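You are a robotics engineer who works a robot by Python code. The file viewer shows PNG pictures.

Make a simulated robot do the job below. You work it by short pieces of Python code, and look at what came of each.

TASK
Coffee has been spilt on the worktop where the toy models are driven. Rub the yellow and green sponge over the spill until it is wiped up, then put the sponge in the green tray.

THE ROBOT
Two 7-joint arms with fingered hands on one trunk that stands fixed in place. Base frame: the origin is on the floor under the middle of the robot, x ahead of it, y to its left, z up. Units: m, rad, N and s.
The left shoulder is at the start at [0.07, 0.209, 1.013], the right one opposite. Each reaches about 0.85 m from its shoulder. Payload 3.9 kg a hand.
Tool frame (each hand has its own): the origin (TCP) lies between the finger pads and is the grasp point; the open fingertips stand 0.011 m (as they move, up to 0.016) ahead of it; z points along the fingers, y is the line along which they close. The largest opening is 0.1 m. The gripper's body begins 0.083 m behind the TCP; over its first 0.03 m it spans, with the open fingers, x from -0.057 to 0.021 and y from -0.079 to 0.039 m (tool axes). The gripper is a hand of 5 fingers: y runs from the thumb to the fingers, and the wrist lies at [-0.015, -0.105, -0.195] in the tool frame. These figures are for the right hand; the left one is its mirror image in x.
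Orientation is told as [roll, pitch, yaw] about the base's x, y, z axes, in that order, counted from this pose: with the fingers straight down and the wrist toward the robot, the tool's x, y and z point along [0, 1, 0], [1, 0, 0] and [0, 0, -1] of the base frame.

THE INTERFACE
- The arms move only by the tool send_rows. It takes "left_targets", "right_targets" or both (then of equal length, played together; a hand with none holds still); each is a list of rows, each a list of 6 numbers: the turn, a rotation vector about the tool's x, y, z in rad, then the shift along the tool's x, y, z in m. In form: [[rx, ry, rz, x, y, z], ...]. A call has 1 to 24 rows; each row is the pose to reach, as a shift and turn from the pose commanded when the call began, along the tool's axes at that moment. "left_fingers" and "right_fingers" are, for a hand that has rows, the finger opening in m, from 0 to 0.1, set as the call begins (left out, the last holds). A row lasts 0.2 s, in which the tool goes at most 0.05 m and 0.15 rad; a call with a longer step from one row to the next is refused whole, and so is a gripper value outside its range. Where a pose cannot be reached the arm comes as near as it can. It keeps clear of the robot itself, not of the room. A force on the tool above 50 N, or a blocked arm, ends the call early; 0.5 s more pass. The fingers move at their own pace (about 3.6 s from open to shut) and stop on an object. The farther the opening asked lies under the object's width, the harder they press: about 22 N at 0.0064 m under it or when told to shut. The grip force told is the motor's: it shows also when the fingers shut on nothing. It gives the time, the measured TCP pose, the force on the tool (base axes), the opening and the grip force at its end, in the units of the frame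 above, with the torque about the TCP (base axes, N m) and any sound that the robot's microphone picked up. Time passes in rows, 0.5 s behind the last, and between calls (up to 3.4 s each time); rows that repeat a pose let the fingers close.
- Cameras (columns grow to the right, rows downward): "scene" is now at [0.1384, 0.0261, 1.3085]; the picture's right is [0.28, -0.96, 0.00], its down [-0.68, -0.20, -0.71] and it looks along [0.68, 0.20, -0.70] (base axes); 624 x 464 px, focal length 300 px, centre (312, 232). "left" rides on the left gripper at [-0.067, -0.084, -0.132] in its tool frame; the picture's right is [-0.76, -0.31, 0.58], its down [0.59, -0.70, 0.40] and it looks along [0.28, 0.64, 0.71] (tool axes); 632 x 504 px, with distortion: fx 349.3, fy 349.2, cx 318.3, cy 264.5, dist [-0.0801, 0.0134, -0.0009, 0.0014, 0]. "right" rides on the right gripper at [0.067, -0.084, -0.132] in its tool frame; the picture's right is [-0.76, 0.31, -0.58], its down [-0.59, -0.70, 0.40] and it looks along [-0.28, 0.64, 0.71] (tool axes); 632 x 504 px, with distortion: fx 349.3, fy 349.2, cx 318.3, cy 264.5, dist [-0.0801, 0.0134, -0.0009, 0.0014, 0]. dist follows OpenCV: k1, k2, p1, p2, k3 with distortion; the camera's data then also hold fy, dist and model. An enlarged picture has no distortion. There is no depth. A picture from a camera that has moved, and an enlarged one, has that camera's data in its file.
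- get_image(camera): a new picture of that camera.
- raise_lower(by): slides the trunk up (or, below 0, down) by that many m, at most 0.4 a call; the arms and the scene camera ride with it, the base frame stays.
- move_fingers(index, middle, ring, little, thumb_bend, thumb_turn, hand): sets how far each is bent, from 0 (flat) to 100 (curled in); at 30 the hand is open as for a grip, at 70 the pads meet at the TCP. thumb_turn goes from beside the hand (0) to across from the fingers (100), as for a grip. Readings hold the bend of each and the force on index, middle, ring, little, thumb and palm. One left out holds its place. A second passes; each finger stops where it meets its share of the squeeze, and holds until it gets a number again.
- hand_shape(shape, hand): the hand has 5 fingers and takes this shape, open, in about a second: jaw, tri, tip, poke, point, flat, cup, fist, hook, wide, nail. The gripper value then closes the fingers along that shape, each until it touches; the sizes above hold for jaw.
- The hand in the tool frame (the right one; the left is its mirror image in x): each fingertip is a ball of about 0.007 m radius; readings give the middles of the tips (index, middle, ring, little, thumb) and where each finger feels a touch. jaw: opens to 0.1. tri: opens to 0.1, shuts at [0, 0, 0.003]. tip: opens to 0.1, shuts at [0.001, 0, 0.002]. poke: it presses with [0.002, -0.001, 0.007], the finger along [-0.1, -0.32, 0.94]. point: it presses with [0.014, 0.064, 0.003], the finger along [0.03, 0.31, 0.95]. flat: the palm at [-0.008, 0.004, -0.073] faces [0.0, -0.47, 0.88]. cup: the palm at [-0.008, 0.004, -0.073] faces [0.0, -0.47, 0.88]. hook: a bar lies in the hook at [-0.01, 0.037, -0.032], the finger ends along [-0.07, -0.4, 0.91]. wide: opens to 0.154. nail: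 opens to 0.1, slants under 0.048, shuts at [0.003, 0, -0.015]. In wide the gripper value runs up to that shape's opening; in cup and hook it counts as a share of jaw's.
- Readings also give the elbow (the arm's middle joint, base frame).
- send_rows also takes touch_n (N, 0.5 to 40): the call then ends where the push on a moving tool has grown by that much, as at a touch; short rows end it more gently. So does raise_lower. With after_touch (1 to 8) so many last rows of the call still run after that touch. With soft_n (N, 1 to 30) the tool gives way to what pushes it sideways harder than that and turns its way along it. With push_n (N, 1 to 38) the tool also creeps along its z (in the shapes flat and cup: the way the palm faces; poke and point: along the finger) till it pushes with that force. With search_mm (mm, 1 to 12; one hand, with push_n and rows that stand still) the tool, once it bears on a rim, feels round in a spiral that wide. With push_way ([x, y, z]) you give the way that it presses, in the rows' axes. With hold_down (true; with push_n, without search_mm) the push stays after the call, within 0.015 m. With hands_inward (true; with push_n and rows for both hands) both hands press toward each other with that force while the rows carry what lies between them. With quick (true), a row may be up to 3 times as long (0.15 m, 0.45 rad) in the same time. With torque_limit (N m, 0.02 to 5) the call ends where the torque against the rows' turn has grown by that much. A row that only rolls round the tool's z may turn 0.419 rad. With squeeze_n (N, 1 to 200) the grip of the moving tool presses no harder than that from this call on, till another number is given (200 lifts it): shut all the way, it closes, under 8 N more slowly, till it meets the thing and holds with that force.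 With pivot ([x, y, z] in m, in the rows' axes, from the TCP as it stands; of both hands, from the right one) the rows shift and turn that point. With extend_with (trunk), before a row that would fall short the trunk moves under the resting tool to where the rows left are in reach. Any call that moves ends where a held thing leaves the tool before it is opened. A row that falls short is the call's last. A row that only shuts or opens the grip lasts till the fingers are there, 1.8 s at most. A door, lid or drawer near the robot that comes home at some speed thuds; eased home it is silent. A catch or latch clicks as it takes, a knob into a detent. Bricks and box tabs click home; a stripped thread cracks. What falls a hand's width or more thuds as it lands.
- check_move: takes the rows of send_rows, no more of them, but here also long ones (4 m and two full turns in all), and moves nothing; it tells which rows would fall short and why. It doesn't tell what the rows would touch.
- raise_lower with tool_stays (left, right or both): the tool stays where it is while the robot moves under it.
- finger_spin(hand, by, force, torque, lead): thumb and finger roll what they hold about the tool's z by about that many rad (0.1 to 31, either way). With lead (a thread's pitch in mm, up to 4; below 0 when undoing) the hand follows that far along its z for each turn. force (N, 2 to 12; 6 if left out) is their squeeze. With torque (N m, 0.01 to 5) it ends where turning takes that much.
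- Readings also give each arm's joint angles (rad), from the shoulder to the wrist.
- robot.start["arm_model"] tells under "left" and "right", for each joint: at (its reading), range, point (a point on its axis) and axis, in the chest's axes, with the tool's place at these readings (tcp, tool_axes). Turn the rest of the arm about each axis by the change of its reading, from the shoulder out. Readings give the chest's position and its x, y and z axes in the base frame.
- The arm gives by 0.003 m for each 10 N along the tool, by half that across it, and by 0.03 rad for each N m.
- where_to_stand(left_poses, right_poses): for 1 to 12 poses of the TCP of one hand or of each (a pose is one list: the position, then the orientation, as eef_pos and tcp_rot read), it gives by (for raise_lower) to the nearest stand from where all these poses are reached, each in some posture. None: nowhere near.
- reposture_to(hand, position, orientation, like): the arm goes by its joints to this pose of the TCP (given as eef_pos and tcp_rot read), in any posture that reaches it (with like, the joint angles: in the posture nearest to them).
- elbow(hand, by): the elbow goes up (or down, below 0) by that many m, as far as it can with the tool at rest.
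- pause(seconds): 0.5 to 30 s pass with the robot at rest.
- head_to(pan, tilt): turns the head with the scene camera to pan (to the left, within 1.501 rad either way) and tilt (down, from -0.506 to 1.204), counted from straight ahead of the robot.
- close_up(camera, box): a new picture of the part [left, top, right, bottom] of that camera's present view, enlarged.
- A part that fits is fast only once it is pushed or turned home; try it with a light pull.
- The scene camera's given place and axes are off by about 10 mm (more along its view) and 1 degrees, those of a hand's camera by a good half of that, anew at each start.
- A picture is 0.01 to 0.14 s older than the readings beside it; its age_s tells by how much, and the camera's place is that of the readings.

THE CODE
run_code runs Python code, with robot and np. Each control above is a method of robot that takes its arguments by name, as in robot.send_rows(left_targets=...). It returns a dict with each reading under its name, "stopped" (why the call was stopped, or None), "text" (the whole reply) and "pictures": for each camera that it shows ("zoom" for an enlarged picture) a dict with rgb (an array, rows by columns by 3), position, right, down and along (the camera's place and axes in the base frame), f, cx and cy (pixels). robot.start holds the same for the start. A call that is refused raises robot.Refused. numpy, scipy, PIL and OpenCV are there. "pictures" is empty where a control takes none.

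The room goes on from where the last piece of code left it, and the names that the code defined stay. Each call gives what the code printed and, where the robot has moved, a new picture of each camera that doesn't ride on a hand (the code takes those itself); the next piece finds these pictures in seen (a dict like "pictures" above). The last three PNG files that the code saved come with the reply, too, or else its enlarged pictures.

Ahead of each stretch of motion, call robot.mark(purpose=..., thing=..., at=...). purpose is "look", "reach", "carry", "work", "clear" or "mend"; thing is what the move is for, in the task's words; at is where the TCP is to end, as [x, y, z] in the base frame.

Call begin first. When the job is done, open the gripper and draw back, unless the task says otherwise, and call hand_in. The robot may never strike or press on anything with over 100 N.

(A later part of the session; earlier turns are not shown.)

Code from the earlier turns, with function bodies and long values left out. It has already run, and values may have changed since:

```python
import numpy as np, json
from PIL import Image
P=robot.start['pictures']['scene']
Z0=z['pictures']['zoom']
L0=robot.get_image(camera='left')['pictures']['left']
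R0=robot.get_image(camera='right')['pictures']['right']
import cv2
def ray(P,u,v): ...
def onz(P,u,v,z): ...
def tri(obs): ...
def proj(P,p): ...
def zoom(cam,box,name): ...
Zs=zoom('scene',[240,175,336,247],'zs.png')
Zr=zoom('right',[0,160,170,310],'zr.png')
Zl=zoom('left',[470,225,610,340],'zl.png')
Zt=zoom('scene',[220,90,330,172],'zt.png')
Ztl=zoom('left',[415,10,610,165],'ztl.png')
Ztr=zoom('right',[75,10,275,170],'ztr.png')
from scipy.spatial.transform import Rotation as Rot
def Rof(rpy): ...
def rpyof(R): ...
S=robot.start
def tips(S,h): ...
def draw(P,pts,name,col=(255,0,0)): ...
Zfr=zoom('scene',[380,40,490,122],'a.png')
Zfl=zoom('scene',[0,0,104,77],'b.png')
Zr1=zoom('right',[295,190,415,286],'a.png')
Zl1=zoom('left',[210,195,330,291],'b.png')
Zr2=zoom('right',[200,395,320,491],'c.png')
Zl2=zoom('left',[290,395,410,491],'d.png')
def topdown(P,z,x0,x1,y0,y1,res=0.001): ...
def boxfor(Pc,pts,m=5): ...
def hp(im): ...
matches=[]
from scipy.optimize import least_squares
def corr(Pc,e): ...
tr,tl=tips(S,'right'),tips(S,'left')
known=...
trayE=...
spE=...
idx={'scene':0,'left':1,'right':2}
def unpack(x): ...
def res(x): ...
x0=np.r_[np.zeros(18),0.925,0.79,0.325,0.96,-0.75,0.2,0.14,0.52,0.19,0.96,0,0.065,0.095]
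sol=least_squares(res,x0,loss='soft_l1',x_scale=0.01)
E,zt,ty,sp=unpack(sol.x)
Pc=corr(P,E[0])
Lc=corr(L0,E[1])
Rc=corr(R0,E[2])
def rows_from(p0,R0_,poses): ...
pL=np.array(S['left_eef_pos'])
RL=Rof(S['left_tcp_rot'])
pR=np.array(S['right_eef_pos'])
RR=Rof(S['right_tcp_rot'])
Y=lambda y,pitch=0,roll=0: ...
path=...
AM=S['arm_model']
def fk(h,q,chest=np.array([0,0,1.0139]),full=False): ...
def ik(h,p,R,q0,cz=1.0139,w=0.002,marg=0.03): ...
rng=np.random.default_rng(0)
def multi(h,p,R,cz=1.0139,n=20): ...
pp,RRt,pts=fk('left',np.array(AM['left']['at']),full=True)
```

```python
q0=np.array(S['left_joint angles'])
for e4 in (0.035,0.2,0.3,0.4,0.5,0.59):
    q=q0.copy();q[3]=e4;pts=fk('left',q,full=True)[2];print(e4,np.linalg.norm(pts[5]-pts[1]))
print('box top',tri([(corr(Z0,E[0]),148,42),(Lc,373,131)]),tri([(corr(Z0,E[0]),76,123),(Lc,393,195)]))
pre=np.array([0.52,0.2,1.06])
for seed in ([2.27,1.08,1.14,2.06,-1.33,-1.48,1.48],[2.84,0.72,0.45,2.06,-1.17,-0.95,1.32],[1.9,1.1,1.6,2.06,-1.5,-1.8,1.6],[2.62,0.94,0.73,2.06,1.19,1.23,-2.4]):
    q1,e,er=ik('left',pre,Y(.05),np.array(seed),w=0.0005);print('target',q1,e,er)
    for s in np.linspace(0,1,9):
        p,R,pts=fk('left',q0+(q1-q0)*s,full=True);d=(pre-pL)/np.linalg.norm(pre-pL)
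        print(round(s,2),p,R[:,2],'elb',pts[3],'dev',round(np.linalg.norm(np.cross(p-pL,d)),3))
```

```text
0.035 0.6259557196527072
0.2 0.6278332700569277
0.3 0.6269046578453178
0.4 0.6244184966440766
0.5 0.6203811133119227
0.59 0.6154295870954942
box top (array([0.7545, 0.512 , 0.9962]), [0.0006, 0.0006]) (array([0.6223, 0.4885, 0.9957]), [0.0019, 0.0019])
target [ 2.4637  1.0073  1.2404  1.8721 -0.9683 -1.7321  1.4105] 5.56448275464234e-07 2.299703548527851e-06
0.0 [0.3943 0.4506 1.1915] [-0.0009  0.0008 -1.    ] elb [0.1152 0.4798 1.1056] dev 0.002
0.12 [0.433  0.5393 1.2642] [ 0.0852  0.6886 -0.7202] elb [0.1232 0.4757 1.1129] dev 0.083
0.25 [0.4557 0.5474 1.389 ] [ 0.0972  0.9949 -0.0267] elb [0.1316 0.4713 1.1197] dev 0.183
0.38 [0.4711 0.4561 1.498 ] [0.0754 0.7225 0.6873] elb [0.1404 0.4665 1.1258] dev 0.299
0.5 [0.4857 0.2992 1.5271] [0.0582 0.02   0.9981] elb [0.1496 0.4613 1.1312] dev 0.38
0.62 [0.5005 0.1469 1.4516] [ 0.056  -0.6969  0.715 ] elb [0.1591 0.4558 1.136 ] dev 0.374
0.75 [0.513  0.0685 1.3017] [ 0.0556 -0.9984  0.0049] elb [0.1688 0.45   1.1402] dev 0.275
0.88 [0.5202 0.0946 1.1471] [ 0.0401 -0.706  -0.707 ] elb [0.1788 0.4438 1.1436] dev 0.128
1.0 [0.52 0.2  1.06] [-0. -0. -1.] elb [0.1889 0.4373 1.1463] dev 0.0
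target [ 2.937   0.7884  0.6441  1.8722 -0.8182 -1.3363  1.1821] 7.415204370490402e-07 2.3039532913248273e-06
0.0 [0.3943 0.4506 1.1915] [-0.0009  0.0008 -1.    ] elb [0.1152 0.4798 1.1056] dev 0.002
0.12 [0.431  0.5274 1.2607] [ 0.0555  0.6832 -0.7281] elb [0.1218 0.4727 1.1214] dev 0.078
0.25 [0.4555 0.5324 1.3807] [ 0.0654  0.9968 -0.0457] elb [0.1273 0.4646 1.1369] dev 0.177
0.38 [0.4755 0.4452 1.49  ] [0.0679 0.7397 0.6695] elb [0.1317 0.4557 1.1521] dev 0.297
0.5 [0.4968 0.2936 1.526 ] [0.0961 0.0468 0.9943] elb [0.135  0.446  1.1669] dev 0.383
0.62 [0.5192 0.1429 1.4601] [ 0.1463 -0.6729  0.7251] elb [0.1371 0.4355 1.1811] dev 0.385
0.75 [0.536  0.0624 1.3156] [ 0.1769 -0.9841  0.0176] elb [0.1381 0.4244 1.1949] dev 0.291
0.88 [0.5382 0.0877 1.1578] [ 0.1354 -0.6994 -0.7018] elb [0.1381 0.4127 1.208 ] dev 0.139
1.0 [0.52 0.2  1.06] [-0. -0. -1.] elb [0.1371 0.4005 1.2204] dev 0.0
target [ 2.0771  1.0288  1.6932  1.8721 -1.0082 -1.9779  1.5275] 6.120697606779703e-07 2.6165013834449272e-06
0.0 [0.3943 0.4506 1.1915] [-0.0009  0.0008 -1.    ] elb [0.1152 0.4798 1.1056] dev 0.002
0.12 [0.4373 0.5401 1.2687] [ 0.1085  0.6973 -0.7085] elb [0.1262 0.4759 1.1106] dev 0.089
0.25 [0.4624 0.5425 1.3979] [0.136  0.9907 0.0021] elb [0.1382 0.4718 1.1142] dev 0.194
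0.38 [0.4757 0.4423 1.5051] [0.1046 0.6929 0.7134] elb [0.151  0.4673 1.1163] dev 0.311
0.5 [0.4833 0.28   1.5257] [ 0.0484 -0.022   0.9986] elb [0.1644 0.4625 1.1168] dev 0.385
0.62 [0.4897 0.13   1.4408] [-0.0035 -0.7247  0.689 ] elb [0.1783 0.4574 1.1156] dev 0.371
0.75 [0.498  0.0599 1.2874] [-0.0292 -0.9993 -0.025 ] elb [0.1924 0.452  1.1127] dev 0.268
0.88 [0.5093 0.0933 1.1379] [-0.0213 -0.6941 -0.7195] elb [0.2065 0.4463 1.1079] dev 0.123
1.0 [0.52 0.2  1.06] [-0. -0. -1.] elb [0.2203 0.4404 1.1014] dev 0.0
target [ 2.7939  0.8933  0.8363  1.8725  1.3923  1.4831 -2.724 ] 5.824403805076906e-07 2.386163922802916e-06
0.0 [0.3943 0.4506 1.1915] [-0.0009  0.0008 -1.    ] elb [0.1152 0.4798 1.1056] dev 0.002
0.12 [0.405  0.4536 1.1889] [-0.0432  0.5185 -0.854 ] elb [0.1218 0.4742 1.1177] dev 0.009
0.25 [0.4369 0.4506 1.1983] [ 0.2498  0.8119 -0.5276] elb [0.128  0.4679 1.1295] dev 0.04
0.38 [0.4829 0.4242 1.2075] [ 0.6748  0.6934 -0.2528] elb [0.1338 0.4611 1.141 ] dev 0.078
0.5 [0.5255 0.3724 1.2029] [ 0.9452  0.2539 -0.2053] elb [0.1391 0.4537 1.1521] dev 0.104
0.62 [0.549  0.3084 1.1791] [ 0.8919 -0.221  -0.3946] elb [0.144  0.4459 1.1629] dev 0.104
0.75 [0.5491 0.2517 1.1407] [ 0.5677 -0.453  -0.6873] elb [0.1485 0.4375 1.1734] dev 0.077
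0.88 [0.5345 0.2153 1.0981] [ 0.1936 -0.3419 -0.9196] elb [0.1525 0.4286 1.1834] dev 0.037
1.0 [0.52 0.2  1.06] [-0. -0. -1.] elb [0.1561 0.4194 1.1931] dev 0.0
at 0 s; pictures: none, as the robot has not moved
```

```python
for seed in ([2.62,0.94,0.73,2.06,1.19,1.23,-2.4],[2.27,1.08,1.14,2.06,0.95,1.48,-2.5]):
  q=np.array(seed)
  for p,R in [([0.53,0.19,1.03],Y(.05)),([0.532,0.19,0.932],Y(.05)),([0.508,0.35,0.932],Y(.05)),([0.46,0.35,0.932],Y(.05)),([0.56,0.35,0.932],Y(.05)),([0.65,0.33,0.99],Y(.1)),([0.72,0.33,0.99],Y(.15)),([0.78,0.33,0.99],Y(.15)),([0.78,0.33,0.935],Y(.15))]:
    q,e,er=ik('left',np.array(p),R,q,w=0.0005);print(p,np.round(q,2),round(e,4),round(er,4),fk('left',q,full=True)[2][3])
for y in (0.05,0.15,0.3,0.5):
  for x in (0.775,0.785,0.795):
    print(y,x,robot.where_to_stand(left_poses=[[x,0.33,0.935,0,0,y]])['text'])
```

```text
[0.53, 0.19, 1.03] [ 2.74  0.88  0.83  1.91  1.36  1.41 -2.64] 0.0 0.0 [0.1675 0.4172 1.1898]
[0.532, 0.19, 0.932] [ 2.61  0.95  0.75  2.06  1.18  1.24 -2.41] 0.0 0.0 [0.1822 0.4314 1.1613]
[0.508, 0.35, 0.932] [ 2.94  1.48  0.49  2.03  1.01  1.47 -2.97] 0.0022 0.0056 [0.104  0.4942 1.0491]
[0.46, 0.35, 0.932] [ 1.    1.75  2.46  2.19  1.08  1.45 -2.97] 0.0 0.0001 [0.0537 0.4955 1.0516]
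[0.56, 0.35, 0.932] [ 2.38  1.34  0.98  1.84  1.07  1.38 -2.97] 0.0 0.0001 [0.1447 0.4832 1.0689]
[0.65, 0.33, 0.99] [ 2.51  0.82  0.67  1.39  1.57  1.14 -2.97] 0.0006 0.0031 [0.2133 0.407  1.1691]
[0.72, 0.33, 0.99] [ 2.27  0.66  0.8   1.08  1.57  1.14 -2.97] 0.0087 0.0422 [0.2677 0.3678 1.1537]
[0.78, 0.33, 0.99] [ 2.12  0.53  0.87  0.85  1.57  1.09 -2.97] 0.0257 0.1095 [0.3011 0.3359 1.1336]
[0.78, 0.33, 0.935] [ 2.03  0.54  0.9   0.83  1.57  1.03 -2.97] 0.0179 0.0758 [0.3102 0.3381 1.1112]
[0.53, 0.19, 1.03] [ 2.41  1.    1.22  1.91  1.09  1.66 -2.71] 0.0 0.0 [0.1971 0.4359 1.141 ]
[0.532, 0.19, 0.932] [ 2.27  1.08  1.14  2.06  0.96  1.48 -2.52] 0.0 0.0 [0.2001 0.4505 1.1063]
[0.508, 0.35, 0.932] [ 2.94  1.48  0.49  2.03  1.01  1.47 -2.97] 0.0022 0.0056 [0.104  0.4942 1.0491]
[0.46, 0.35, 0.932] [ 1.    1.75  2.46  2.19  1.08  1.45 -2.97] 0.0 0.0001 [0.0537 0.4955 1.0516]
[0.56, 0.35, 0.932] [ 2.38  1.34  0.98  1.84  1.07  1.38 -2.97] 0.0 0.0001 [0.1447 0.4832 1.0689]
[0.65, 0.33, 0.99] [ 2.51  0.82  0.67  1.39  1.57  1.14 -2.97] 0.0006 0.0031 [0.2133 0.407  1.1691]
[0.72, 0.33, 0.99] [ 2.27  0.66  0.8   1.08  1.57  1.14 -2.97] 0.0087 0.0422 [0.2677 0.3678 1.1537]
[0.78, 0.33, 0.99] [ 2.12  0.53  0.87  0.85  1.57  1.09 -2.97] 0.0257 0.1095 [0.3011 0.3359 1.1336]
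[0.78, 0.33, 0.935] [ 2.03  0.54  0.9   0.83  1.57  1.03 -2.97] 0.0179 0.0758 [0.3102 0.3381 1.1112]
0.05 0.775 by: None
0.05 0.785 by: None
0.05 0.795 by: None
0.15 0.775 by: None
0.15 0.785 by: None
0.15 0.795 by: None
0.3 0.775 by: None
0.3 0.785 by: None
0.3 0.795 by: None
0.5 0.775 by: None
0.5 0.785 by: None
0.5 0.795 by: None
at 0 s; pictures: scene
```

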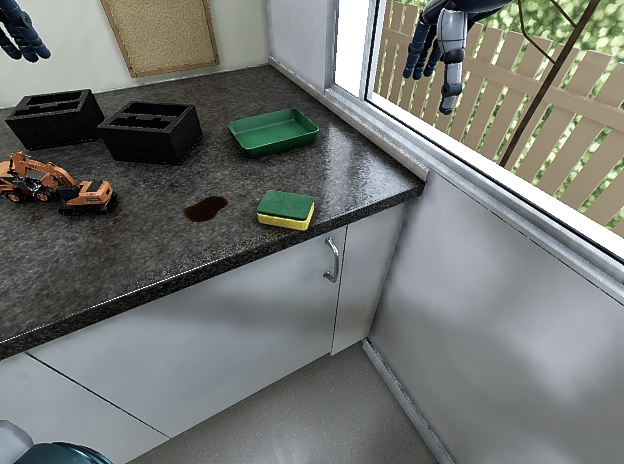

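```python
for seed in ([2.62,0.94,0.73,2.06,1.19,1.23,-2.4],[2.27,1.08,1.14,2.06,0.95,1.48,-2.5]):
  q=np.array(seed)
  for p,R in [([0.53,0.19,1.03],Y(.05)),([0.532,0.19,0.932],Y(.05)),([0.508,0.35,0.932],Y(.5)),([0.46,0.35,0.932],Y(.5)),([0.55,0.40,0.932],Y(.5)),([0.65,0.33,0.99],Y(.55,-.05)),([0.72,0.33,0.99],Y(.55,-.1)),([0.785,0.335,0.98],Y(.55,-.15)),([0.785,0.335,0.935],Y(.55,-.15)),([0.785,0.335,0.935],Y(.55,-.1))]:
    q,e,er=ik('left',np.array(p),R,q,w=0.0005);print(p,np.round(q,2),round(e,4),round(er,4),fk('left',q,full=True)[2][3],R[:,2])
```

```text
[0.53, 0.19, 1.03] [ 2.74  0.88  0.83  1.91  1.36  1.41 -2.64] 0.0 0.0 [0.1675 0.4172 1.1898] [ 0.  0. -1.]
[0.532, 0.19, 0.932] [ 2.61  0.95  0.75  2.06  1.18  1.24 -2.41] 0.0 0.0 [0.1822 0.4314 1.1613] [ 0.  0. -1.]
[0.508, 0.35, 0.932] [ 2.91  1.29  0.46  2.07  0.85  1.61 -2.46] 0.0 0.0 [0.1171 0.482  1.0977] [ 0.  0. -1.]
[0.46, 0.35, 0.932] [ 2.94  1.58  0.58  2.24  0.57  1.95 -2.67] 0.0 0.0 [0.0971 0.497  1.0219] [ 0.  0. -1.]
[0.55, 0.4, 0.932] [ 2.64  1.3   0.69  1.85  0.86  1.54 -2.6 ] 0.0 0.0 [0.1363 0.4812 1.0866] [ 0.  0. -1.]
[0.65, 0.33, 0.99] [ 2.37  0.83  0.9   1.45  1.04  1.48 -2.48] 0.0 0.0 [0.2304 0.4059 1.1529] [ 0.0426  0.0261 -0.9988]
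[0.72, 0.33, 0.99] [ 2.19  0.64  0.96  1.1   1.1   1.37 -2.54] 0.0 0.0 [0.2799 0.361  1.1431] [ 0.0851  0.0522 -0.995 ]
[0.785, 0.335, 0.98] [ 1.97  0.4   1.04  0.6   1.19  1.26 -2.7 ] 0.0 0.0 [0.3296 0.2968 1.1076] [ 0.1274  0.0781 -0.9888]
[0.785, 0.335, 0.935] [ 1.94  0.46  1.02  0.73  1.15  1.19 -2.56] 0.0 0.0 [0.3276 0.3128 1.096 ] [ 0.1274  0.0781 -0.9888]
[0.785, 0.335, 0.935] [ 1.9   0.41  1.05  0.6   1.2   1.24 -2.68] 0.0 0.0 [0.3347 0.2988 1.0897] [ 0.0851  0.0522 -0.995 ]
[0.53, 0.19, 1.03] [ 2.41  1.    1.22  1.91  1.09  1.66 -2.71] 0.0 0.0 [0.1971 0.4359 1.141 ] [ 0.  0. -1.]
[0.532, 0.19, 0.932] [ 2.27  1.08  1.14  2.06  0.96  1.48 -2.52] 0.0 0.0 [0.2001 0.4505 1.1063] [ 0.  0. -1.]
[0.508, 0.35, 0.932] [ 2.36  1.42  1.08  2.07  0.67  1.8  -2.59] 0.0 0.0 [0.1295 0.4894 1.0537] [ 0.  0. -1.]
[0.46, 0.35, 0.932] [ 2.39  1.58  1.12  2.24  0.58  1.94 -2.67] 0.0 0.0 [0.0965 0.497  1.0234] [ 0.  0. -1.]
[0.55, 0.4, 0.932] [ 2.27  1.37  1.12  1.85  0.73  1.66 -2.67] 0.0 0.0 [0.143  0.4856 1.058 ] [ 0.  0. -1.]
[0.65, 0.33, 0.99] [ 2.16  0.91  1.21  1.45  0.81  1.65 -2.57] 0.0 0.0 [0.2411 0.4188 1.1164] [ 0.0426  0.0261 -0.9988]
[0.72, 0.33, 0.99] [ 2.04  0.7   1.25  1.1   0.85  1.51 -2.61] 0.0 0.0 [0.2873 0.3726 1.1131] [ 0.0851  0.0522 -0.995 ]
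[0.785, 0.335, 0.98] [ 1.89  0.43  1.32  0.6   0.91  1.35 -2.74] 0.0 0.0 [0.3326 0.3027 1.0923] [ 0.1274  0.0781 -0.9888]
[0.785, 0.335, 0.935] [ 1.83  0.49  1.31  0.73  0.88  1.29 -2.62] 0.0 0.0 [0.33   0.3203 1.0762] [ 0.1274  0.0781 -0.9888]
[0.785, 0.335, 0.935] [ 1.82  0.44  1.33  0.6   0.93  1.32 -2.72] 0.0 0.0 [0.3367 0.3044 1.0744] [ 0.0851  0.0522 -0.995 ]
at 0 s; pictures: none, as the robot has not moved
```

```python
def show(r,h='left'):
    print('stopped:',r['stopped'],'t',r['time_s'])
    for k,v in r.items():
        if k.startswith(h) or k.startswith('chest p') or 'sound' in k: print(' ',k,v)
pre=np.array([0.532,0.191,1.02])
q1,e,er=ik('left',pre,Y(.05),np.array([2.74,0.88,0.83,1.91,1.36,1.41,-2.64]),w=0.0005)
robot.mark(purpose='reach',thing='yellow and green sponge',at=[0.532,0.191,0.932])
r=robot.reposture_to(hand='left',position=pre.tolist(),orientation=[0,0,0.05],like=q1.tolist())
print(r['text'])
L1=robot.get_image(camera='left')['pictures']['left']
def rect(b,z=None):
    ax=np.array([[np.cos(b[3]),np.sin(b[3])],[-np.sin(b[3]),np.cos(b[3])]])
    return [np.r_[b[:2]+ax[0]*s*b[4]/2+ax[1]*t*b[5]/2,b[2] if z is None else z] for s,t in((1,1),(1,-1),(-1,-1),(-1,1))]
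draw(corr(L1,E[1]),rect(sp)+rect(sp,zt),'l1.png')
```

```text
time_s: 5.7
left_eef_pos: [0.5313, 0.1917, 1.02]
left_tcp_rot: [0.005, -0.005, 0.046]
left_force: [0.1, 0.1, -0.3]
left_moment: [0.01, -0.01, -0.03]
left_opening: 0.0997
left_finger_force: 0.1
left_shape: jaw
left_bend: [30.0, 30.0, 30.0, 30.0, 30.0, 98.0]
left_finger forces: [0.1, 0.1, 0.0, 0.0, 0.1, 0.0]
left_fingertips: [[-0.0061, 0.0555, -0.0007], [0.0113, 0.057, 0.0044], [0.0275, 0.0583, 0.0002], [0.0434, 0.0543, -0.021], [0.0004, -0.0576, 0.0034]]
left_joint angles: [2.721, 0.89, 0.82, 1.923, 1.346, 1.386, -2.618]
left_elbow: [0.1709, 0.4176, 1.1851]
right_eef_pos: [0.5987, 0.0004, 1.1459]
right_tcp_rot: [0.001, 0.0, 0.45]
right_force: [-0.3, 0.1, -0.5]
right_moment: [0.05, -0.01, -0.05]
right_opening: 0.0998
right_finger_force: 0.0
right_shape: jaw
right_bend: [30.0, 30.0, 30.0, 30.0, 30.0, 98.0]
right_finger forces: [0.0, 0.0, 0.1, 0.0, 0.0, 0.1]
right_fingertips: [[0.0061, 0.0553, -0.0003], [-0.011, 0.0572, 0.0039], [-0.0283, 0.0573, 0.0003], [-0.0432, 0.0531, -0.0207], [0.0, -0.0581, 0.0031]]
right_joint angles: [2.67, 0.086, 0.665, 1.065, -0.049, -1.278, 0.442]
right_elbow: [0.2217, -0.2165, 1.2618]
trunk travel left (down, up): [-0.655, 0.185]
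chest position: [-0.0004, -0.0004, 1.0143]
chest axes: [[1.0, 0.0, 0.0], [0.0, 1.0, 0.0001], [0.0, -0.0001, 1.0]]
head pan, tilt: [0.286, 0.782]
at 6 s; pictures: scene, l1.png
```

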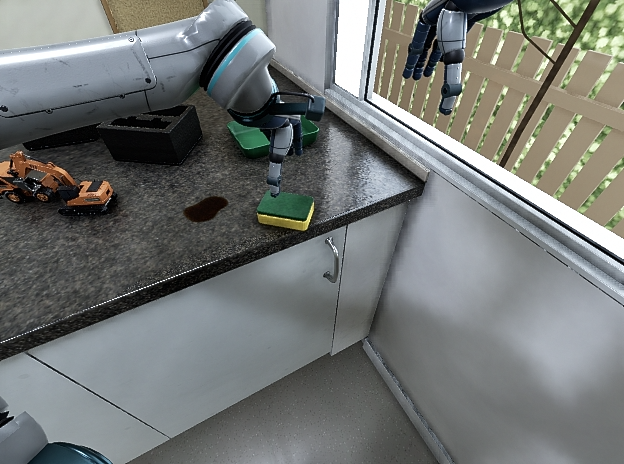

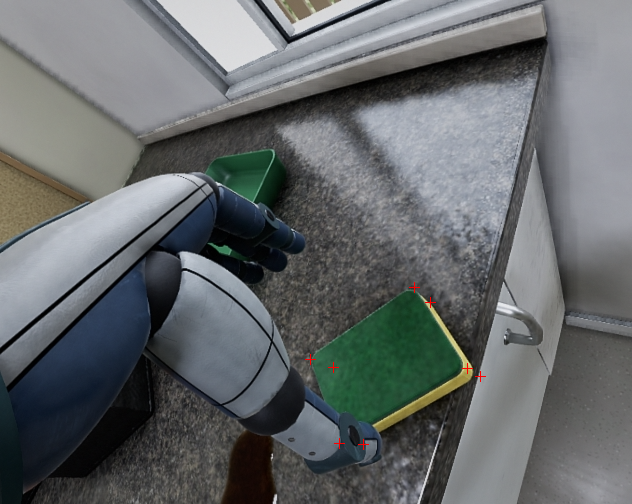

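```python
Zsl=zoom('left',[290,275,500,443],'zsl.png')
for c in [(0.63,0.2),(0.66,0.12),(0.68,0.22),(0.6,0.15)]:
    T={}
    for n,Pc_ in (('left',corr(L1,E[1])),('right',Rc)):
        b=boxfor(Pc_,[[c[0]+a,c[1]+d,zt] for a in(-.04,.04) for d in(-.04,.04)])
        Z=robot.close_up(camera=n,box=b)['pictures']['zoom']
        T[n]=(Z,corr(Z,E[idx[n]]),hp(topdown(corr(Z,E[idx[n]]),zt,c[0]-.06,c[0]+.06,c[1]-.06,c[1]+.06,0.0005)))
    rr=cv2.matchTemplate(T['left'][2],T['right'][2][85:155,85:155],cv2.TM_CCOEFF_NORMED);_,mx,_,loc=cv2.minMaxLoc(rr)
    d=-np.array([loc[1]-85,loc[0]-85])*0.0005;print(c,mx,d)
    if mx>0.5: matches.append((c,[('right',T['right'][0],proj(T['right'][1],[*c,zt])),('left',T['left'][0],proj(T['left'][1],[c[0]+d[0],c[1]+d[1],zt]))]))
sol=least_squares(res,sol.x,loss='soft_l1',x_scale=0.01)
E,zt,ty,sp=unpack(sol.x);print(zt,ty,sp,sol.cost,sep='\n')
draw(corr(Zsl,E[1]),rect(sp)+rect(sp,zt),'zsl.png')
```

```text
(0.63, 0.2) 0.9844824075698853 [0.002  0.0005]
(0.66, 0.12) 0.745485246181488 [0.002  0.0005]
(0.68, 0.22) 0.9075040817260742 [0.0025 0.0005]
(0.6, 0.15) 0.8082126379013062 [0.002  0.0005]
0.9115019590842292
[ 0.7983  0.3289  0.9463 -0.7895  0.1993  0.15  ]
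[0.5324 0.1968 0.9427 0.0547 0.0633 0.0945]
12.254360748610212
at 6 s; pictures: zsl.png
```

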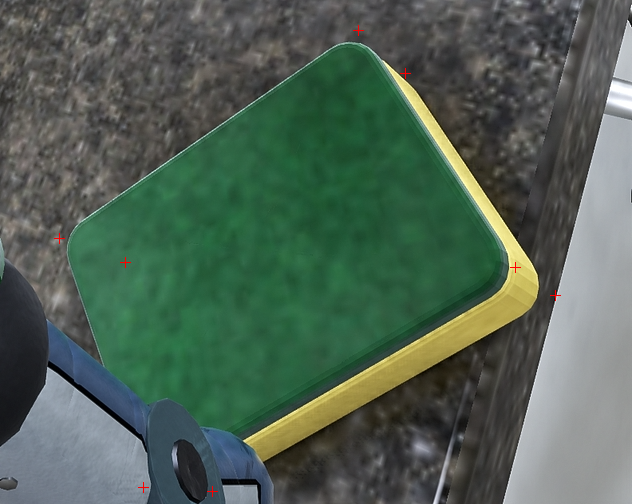

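```python
cmd={'p':pre.copy(),'R':Y(.05)}
def go(poses,**kw):
    r=robot.send_rows(left_targets=rows_from(cmd['p'],cmd['R'],poses),**kw)
    if r['stopped'] is None and 'push_n' not in kw:
        cmd['p']=np.array(poses[-1][0],float);cmd['R']=poses[-1][1]
    else:
        cmd['p']=np.array(r['left_eef_pos']);cmd['R']=Rof(r['left_tcp_rot'])
    return r
def chk(poses): print(robot.check_move(left_targets=rows_from(cmd['p'],cmd['R'],poses))['text'])
g=np.array([0.5325,0.191,0.9325])
poses=[(pre+(g-pre)*s,Y(.052)) for s in (0.15,0.42,0.7,0.9,1)]
chk(poses)
r=go(poses,left_fingers=0.086);show(r)
if r['stopped'] is None and abs(r['left_force'][2])<3:
    r=go([(g,Y(.052))],left_fingers=0.0,squeeze_n=16);print(r['text'])
L2=robot.get_image(camera='left')['pictures']['left'];Image.fromarray(L2['rgb']).save('l2.png')
Zs2=zoom('scene',[230,160,340,242],'zs2.png')
```

```text
every row is in reach
left fingertips at the last pose, as now bent (base frame): [[0.588, 0.188, 0.933], [0.589, 0.205, 0.929], [0.589, 0.222, 0.933], [0.584, 0.237, 0.954], [0.475, 0.188, 0.93]]
stopped: None t 7.1
  left_eef_pos [0.5334, 0.1898, 0.9334]
  left_tcp_rot [0.001, -0.003, 0.046]
  left_force [0.1, -0.9, -0.8]
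  left_moment [-0.01, 0.01, -0.01]
  left_opening 0.0869
  left_finger_force 0.0
  left_shape jaw
  left_bend [35.0, 35.0, 36.0, 36.0, 35.0, 98.0]
  left_finger forces [0.0, 0.0, 0.1, 0.0, 0.1, 0.0]
  left_fingertips [[-0.0061, 0.0502, 0.002], [0.0112, 0.0494, 0.0039], [0.0267, 0.0501, 0.0006], [0.0434, 0.0492, -0.0182], [-0.0004, -0.0506, 0.0033]]
  left_joint angles [2.618, 0.941, 0.742, 2.063, 1.189, 1.234, -2.407]
  left_elbow [0.1824, 0.4262, 1.1646]
  left joints allow a turn about the tool's z of [0.349, -5.76]
  chest position [-0.0004, -0.0003, 1.0143]
time_s: 10.6
left_eef_pos: [0.5333, 0.1898, 0.9337]
left_tcp_rot: [0.003, -0.003, 0.046]
left_force: [-0.8, 0.6, 1.9]
left_mean force: [0.17, -0.02, 0.51]
left_moment: [0.04, 0.05, -0.04]
left_opening: 0.0299
left_finger_force: 16.0
left_shape: jaw
left_bend: [63.0, 65.0, 62.0, 44.0, 54.0, 99.0]
left_finger forces: [0.0, 0.1, 0.1, 0.0, 0.0, 0.0]
left_fingertips: [[-0.0059, 0.0194, 0.0038], [0.0106, 0.0133, 0.0039], [0.0275, 0.0161, 0.0002], [0.0435, 0.0418, -0.0152], [-0.0032, -0.0253, 0.0026]]
left_joint angles: [2.618, 0.941, 0.742, 2.061, 1.189, 1.236, -2.409]
left_elbow: [0.1824, 0.4262, 1.1646]
right_eef_pos: [0.5986, 0.0005, 1.146]
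right_tcp_rot: [0.001, -0.002, 0.45]
right_force: [0.1, 0.5, -0.9]
right_mean force: [0.02, 0.11, -0.01]
right_moment: [0.0, 0.01, 0.01]
right_opening: 0.0998
right_finger_force: 0.0
right_shape: jaw
right_bend: [30.0, 30.0, 30.0, 30.0, 30.0, 98.0]
right_finger forces: [0.1, 0.1, 0.0, 0.0, 0.0, 0.1]
right_fingertips: [[0.0061, 0.0553, -0.0003], [-0.011, 0.0572, 0.0039], [-0.0283, 0.0573, 0.0003], [-0.0432, 0.0531, -0.0207], [0.0, -0.0581, 0.0031]]
right_joint angles: [2.67, 0.086, 0.665, 1.065, -0.049, -1.278, 0.442]
right_elbow: [0.2217, -0.2165, 1.2618]
left joints allow a turn about the tool's z of: [0.349, -5.76]
trunk travel left (down, up): [-0.655, 0.185]
chest position: [-0.0005, -0.0003, 1.0144]
chest axes: [[1.0, 0.0, 0.0001], [0.0, 1.0, 0.0], [-0.0001, 0.0, 1.0]]
head pan, tilt: [0.286, 0.782]
at 11 s; pictures: scene, l2.png, zs2.png
```

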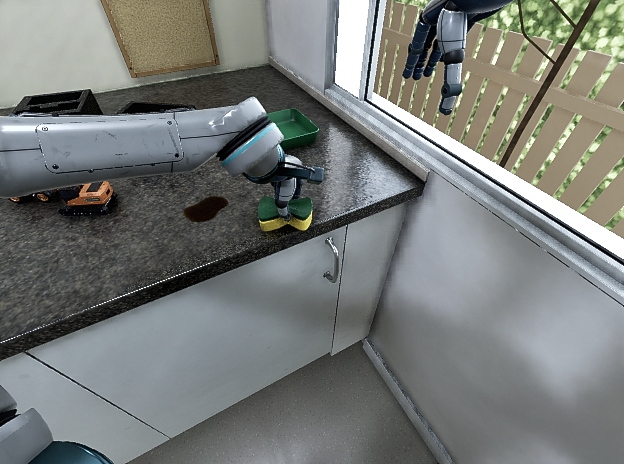

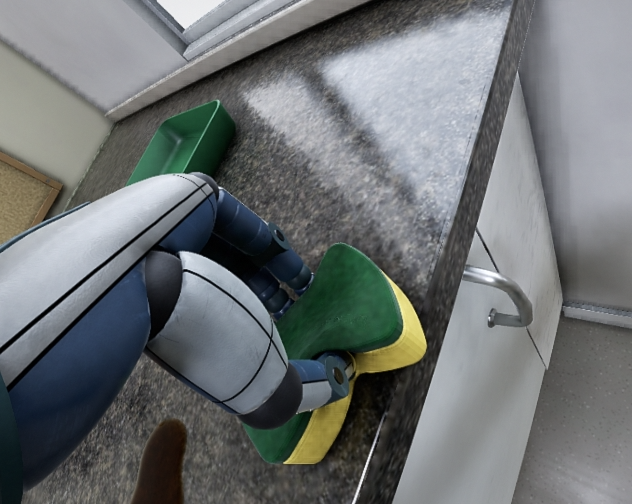

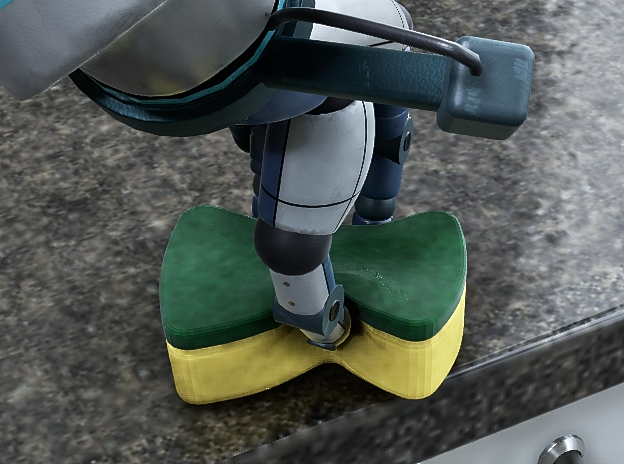

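```python
Zlc=corr(Zl,E[1])
outl=np.array([onz(Zlc,u,v,zt) for u,v in [(140,325),(185,235),(200,170),(260,120),(335,102),(415,120),(439,165),(432,225),(450,305),(400,370),(315,407),(230,392),(165,365)]])
yw=0.5;fw=np.array([np.cos(yw),np.sin(yw),0]);lf=np.array([-np.sin(yw),np.cos(yw),0])
a=outl@fw;b=outl@lf
sc=fw*(a.min()+a.max())/2+lf*(b.min()+b.max())/2
print('spill centre',sc,'extent',np.ptp(a),np.ptp(b))
def W(a,b,z): return sc+fw*(a+0.002)+lf*(b-0.007)+np.array([0,0,z])
st=W(-0.066,0,0.936)
from scipy.interpolate import CubicSpline
def smooth(s): return s*s*(3-2*s)
N=12;poses=[]
for i in range(1,N+1):
    s=i/N;h=smooth(np.clip((s-0.08)/0.84,0,1))
    p=g+(st-g)*h;p[2]+=0.04*np.sin(np.pi*s)**1.3 if i<N else 0
    poses.append((p,Y(0.052+(yw-0.052)*h)))
chk(poses)
robot.mark(purpose='carry',thing='yellow and green sponge',at=st.tolist())
r=go(poses,squeeze_n=10);show(r)
L3=robot.get_image(camera='left')['pictures']['left'];Image.fromarray(L3['rgb']).save('l3.png')
Zs3=zoom('scene',[120,160,260,264],'zs3.png')
```

```text
spill centre [0.5062 0.3564 0.    ] extent 0.07280633193110064 0.08696432760986919
every row is in reach
left fingertips at the last pose, as now bent (base frame): [[0.471, 0.322, 0.933], [0.457, 0.335, 0.931], [0.452, 0.351, 0.935], [0.471, 0.378, 0.951], [0.434, 0.305, 0.934]]
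stopped: None t 13.6
  left_eef_pos [0.4527, 0.3213, 0.937]
  left_tcp_rot [0.001, -0.007, 0.498]
  left_force [0.5, 0.1, 2.5]
  left_moment [0.0, -0.02, 0.01]
  left_opening 0.0195
  left_finger_force 9.7
  left_shape jaw
  left_bend [65.0, 67.0, 68.0, 34.0, 56.0, 99.0]
  left_finger forces [0.0, 0.0, 0.0, 0.0, 0.1, 0.0]
  left_fingertips [[-0.006, 0.015, 0.003], [0.012, 0.008, 0.0051], [0.0283, 0.008, 0.0005], [0.043, 0.0501, -0.0185], [-0.0029, -0.026, 0.003]]
  left_joint angles [2.698, 1.508, 0.829, 2.29, 0.611, 1.96, -2.58]
  left_elbow [0.1033, 0.4913, 1.0412]
  left joints allow a turn about the tool's z of [0.349, -5.411]
  chest position [-0.0009, 0.0005, 1.0117]
at 14 s; pictures: scene, l3.png, zs3.png
```

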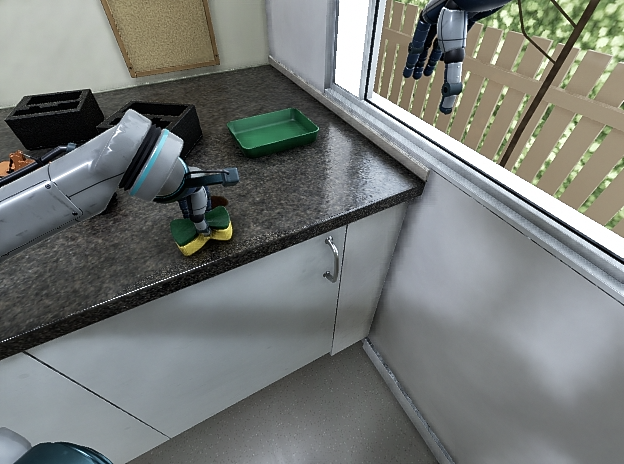

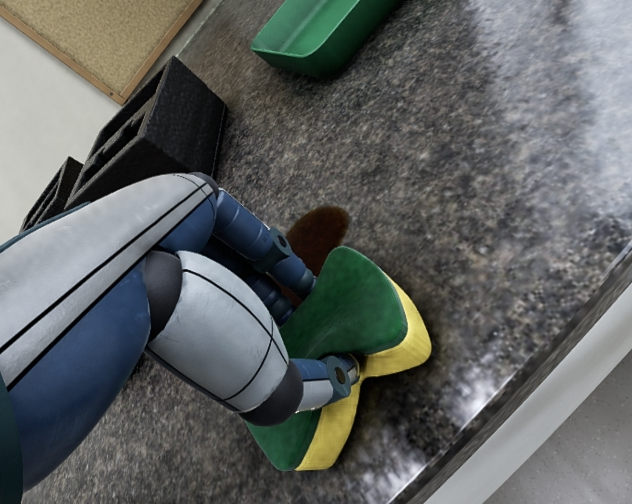

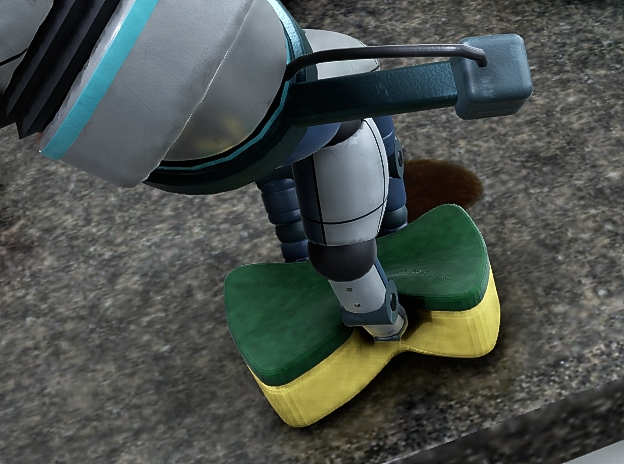

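```python
robot.mark(purpose='work',thing='coffee spill',at=W(-0.066,0,0.934).tolist())
r=go([(W(-0.066,0,0.934),Y(yw))],left_fingers=0.036);show(r)
L3=robot.get_image(camera='left')['pictures']['left'];Image.fromarray(L3['rgb']).save('l3.png')
Zs3=zoom('scene',[120,160,260,264],'zs3.png')
```

```text
stopped: None t 14.3
  left_eef_pos [0.4519, 0.3198, 0.9333]
  left_tcp_rot [0.001, -0.005, 0.498]
  left_force [0.3, -0.8, 1.4]
  left_moment [-0.01, 0.04, 0.0]
  left_opening 0.0361
  left_finger_force 0.0
  left_shape jaw
  left_bend [55.0, 56.0, 56.0, 52.0, 54.0, 100.0]
  left_finger forces [0.0, 0.0, 0.0, 0.0, 0.0, 0.1]
  left_fingertips [[-0.0062, 0.0252, 0.005], [0.0113, 0.0252, 0.0046], [0.0286, 0.0247, 0.0026], [0.0429, 0.0321, -0.0119], [-0.0021, -0.0308, 0.003]]
  left_joint angles [2.693, 1.506, 0.826, 2.292, 0.611, 1.955, -2.571]
  left_elbow [0.1038, 0.494, 1.0411]
  left joints allow a turn about the tool's z of [0.349, -5.411]
  chest position [-0.001, 0.0005, 1.0116]
at 15 s; pictures: scene, l3.png, zs3.png
```

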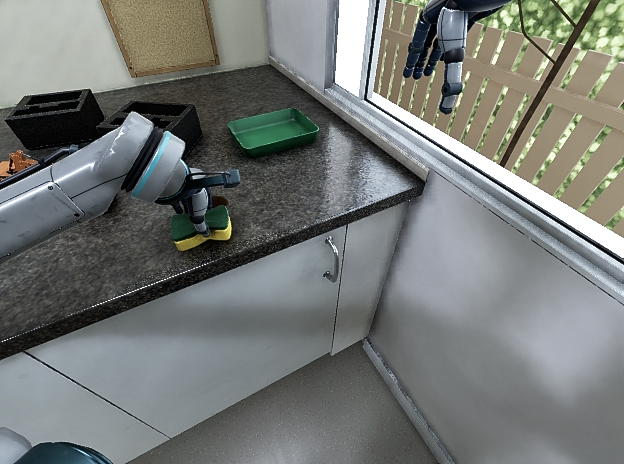

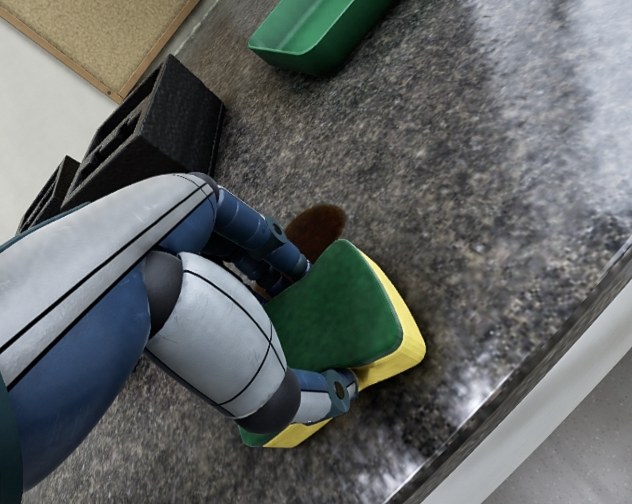

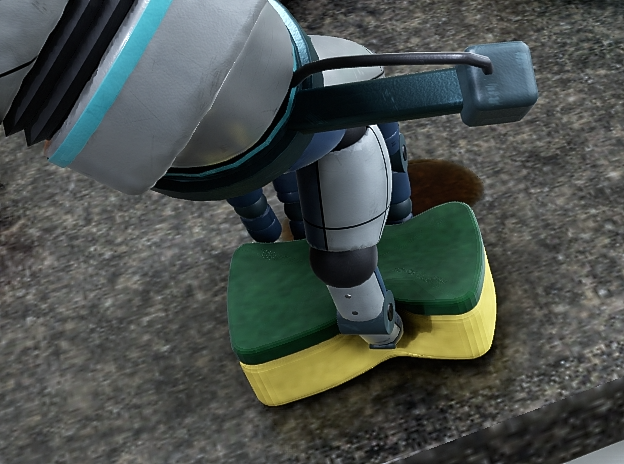

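```python
N=20;poses=[]
for i in range(1,N+1):
    t=2*np.pi*i/N
    poses.append((W(-0.066*np.cos(t),-0.008*np.sin(t),0.929 if i>1 else 0.931),Y(yw)))
chk(poses)
robot.mark(purpose='work',thing='coffee spill',at=poses[-1][0].tolist())
r=go(poses);show(r)
L4=robot.get_image(camera='left')['pictures']['left'];Image.fromarray(L4['rgb']).save('l4.png')
Zs4=zoom('scene',[120,160,260,264],'zs4.png')
```

```text
every row is in reach
left fingertips at the last pose, as now bent (base frame): [[0.477, 0.326, 0.925], [0.47, 0.341, 0.925], [0.461, 0.356, 0.928], [0.453, 0.368, 0.94], [0.432, 0.307, 0.926]]
stopped: None t 19.5
  left_eef_pos [0.4541, 0.3218, 0.9306]
  left_tcp_rot [0.001, -0.008, 0.497]
  left_force [0.6, 2.0, 4.4]
  left_moment [0.06, 0.02, -0.02]
  left_opening 0.0345
  left_finger_force 1.4
  left_shape jaw
  left_bend [55.0, 56.0, 59.0, 61.0, 54.0, 100.0]
  left_finger forces [0.0, 0.0, 0.1, 0.0, 0.1, 0.0]
  left_fingertips [[-0.0059, 0.025, 0.0043], [0.0109, 0.0236, 0.0037], [0.0271, 0.0203, 0.0013], [0.0431, 0.0205, -0.0108], [-0.0014, -0.0295, 0.0031]]
  left_joint angles [2.719, 1.51, 0.789, 2.295, 0.604, 1.941, -2.562]
  left_elbow [0.1058, 0.4942, 1.0418]
  left joints allow a turn about the tool's z of [0.349, -5.411]
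  chest position [-0.001, 0.0007, 1.0117]
at 20 s; pictures: scene, l4.png, zs4.png
```

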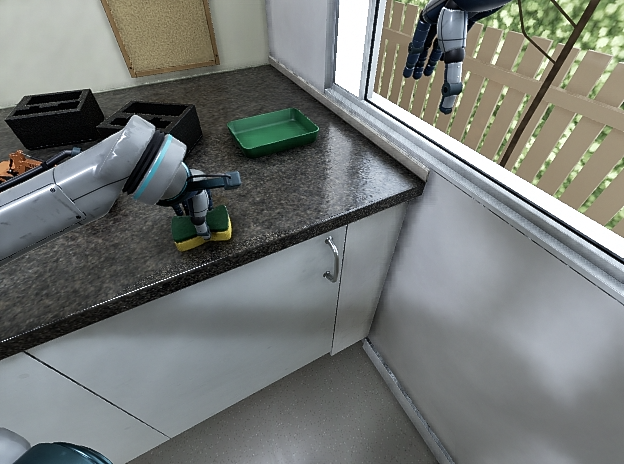

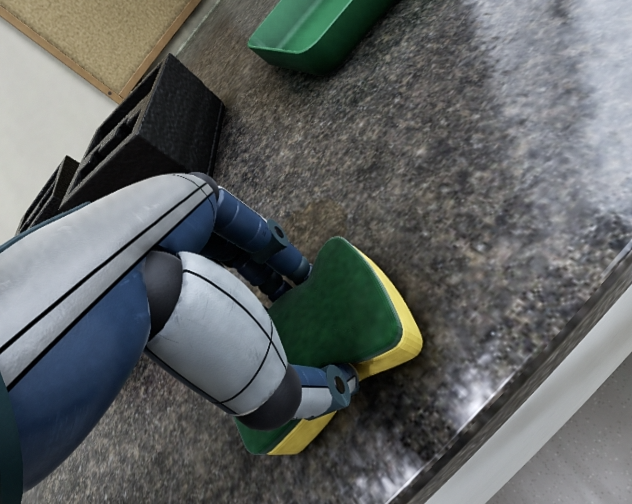

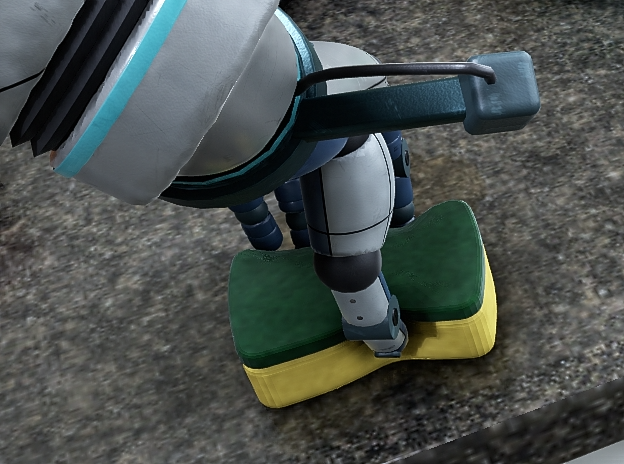

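```python
N=24;poses=[]
for i in range(1,N+1):
    t=3*np.pi*i/N
    A=0.062 if i<20 else 0.062+0.013*(i-19)/5
    poses.append((W(-A*np.cos(t),0.016*np.sin(t),0.9285),Y(yw)))
chk(poses)
robot.mark(purpose='work',thing='coffee spill',at=poses[-1][0].tolist())
r=go(poses);show(r)
L5=robot.get_image(camera='left')['pictures']['left'];Image.fromarray(L5['rgb']).save('l5.png')
Z5=zoom('scene',[160,90,340,250],'z5.png')
Zs5=zoom('scene',[150,165,270,255],'zs5.png')
```

```text
every row is in reach
left fingertips at the last pose, as now bent (base frame): [[0.602, 0.394, 0.924], [0.593, 0.408, 0.924], [0.582, 0.422, 0.927], [0.574, 0.435, 0.939], [0.551, 0.372, 0.925]]
stopped: None t 24.8
  left_eef_pos [0.5767, 0.3873, 0.9312]
  left_tcp_rot [0.002, -0.002, 0.497]
  left_force [-2.3, -0.5, 4.1]
  left_moment [-0.01, 0.08, -0.01]
  left_opening 0.0359
  left_finger_force 0.3
  left_shape jaw
  left_bend [55.0, 56.0, 60.0, 61.0, 52.0, 100.0]
  left_finger forces [0.1, 0.0, 0.1, 0.0, 0.1, 0.1]
  left_fingertips [[-0.0059, 0.025, 0.0043], [0.0109, 0.0236, 0.0037], [0.0278, 0.0211, 0.001], [0.0431, 0.0205, -0.0108], [-0.0009, -0.0336, 0.0041]]
  left_joint angles [2.419, 1.223, 0.887, 1.765, 0.866, 1.524, -2.573]
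  left_elbow [0.1639, 0.4728, 1.0913]
  left joints allow a turn about the tool's z of [0.349, -2.094]
  chest position [-0.0007, 0.0002, 1.0136]
at 25 s; pictures: scene, l5.png, z5.png, zs5.png
```

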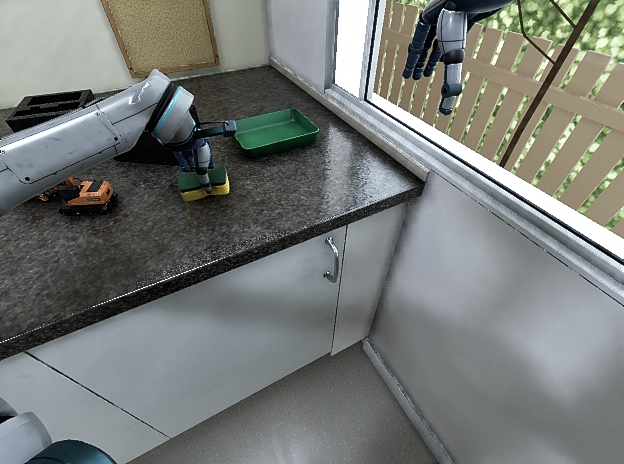

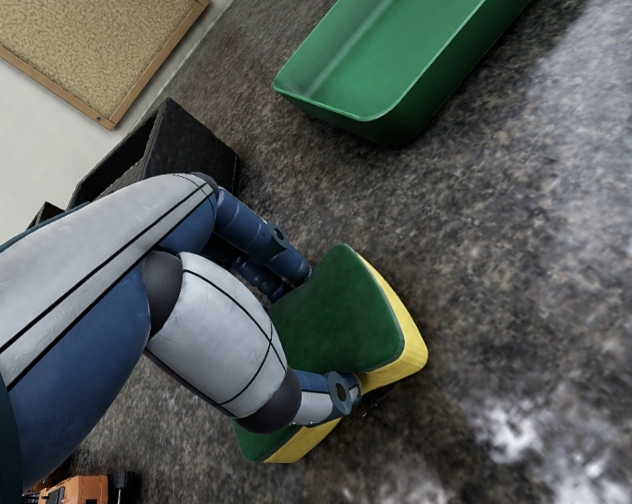

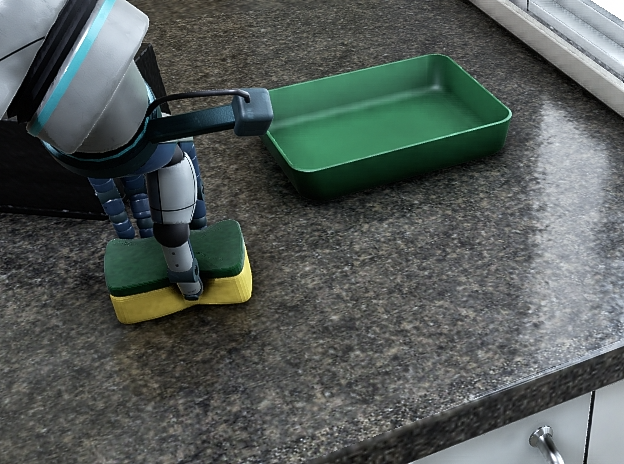

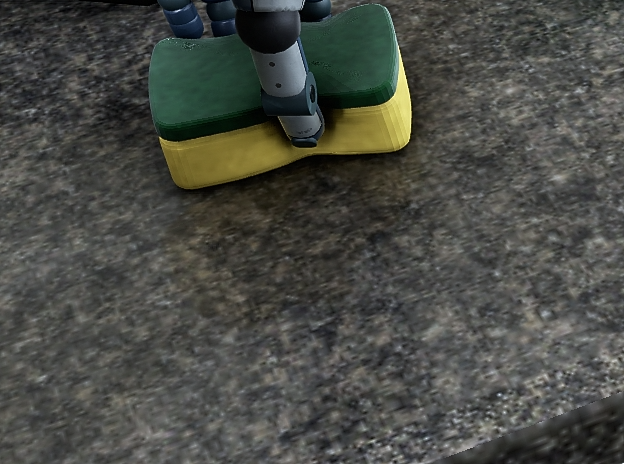

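```python
def tint(Z,e,x0=0.38,x1=0.66,y0=0.22,y1=0.5):
    t=topdown(corr(Z,e),zt,x0,x1,y0,y1,0.0006);f=cv2.GaussianBlur(t.astype(np.float32),(0,0),4)
    k=(f[...,0]-f[...,2])/(f.sum(-1)/3+3)
    m=cv2.applyColorMap(np.clip((k+0.05)/0.5*255,0,255).astype(np.uint8),cv2.COLORMAP_JET)[...,::-1].copy()
    pl=np.array([[(y1-p[1])/0.0006,(x1-p[0])/0.0006] for p in outl]).astype(np.int32)
    cv2.polylines(m,[pl],True,(255,255,255),1)
    return np.vstack([np.clip(t*1.6,0,255).astype(np.uint8),m])
Image.fromarray(np.hstack([tint(Z0,E[0]),tint(Zs4,E[0]),tint(Z5,E[0])])).save('t.png')
Zl5=zoom('left',[280,370,450,504],'zl5.png')
```

```text
at 25 s; pictures: t.png, zl5.png
```

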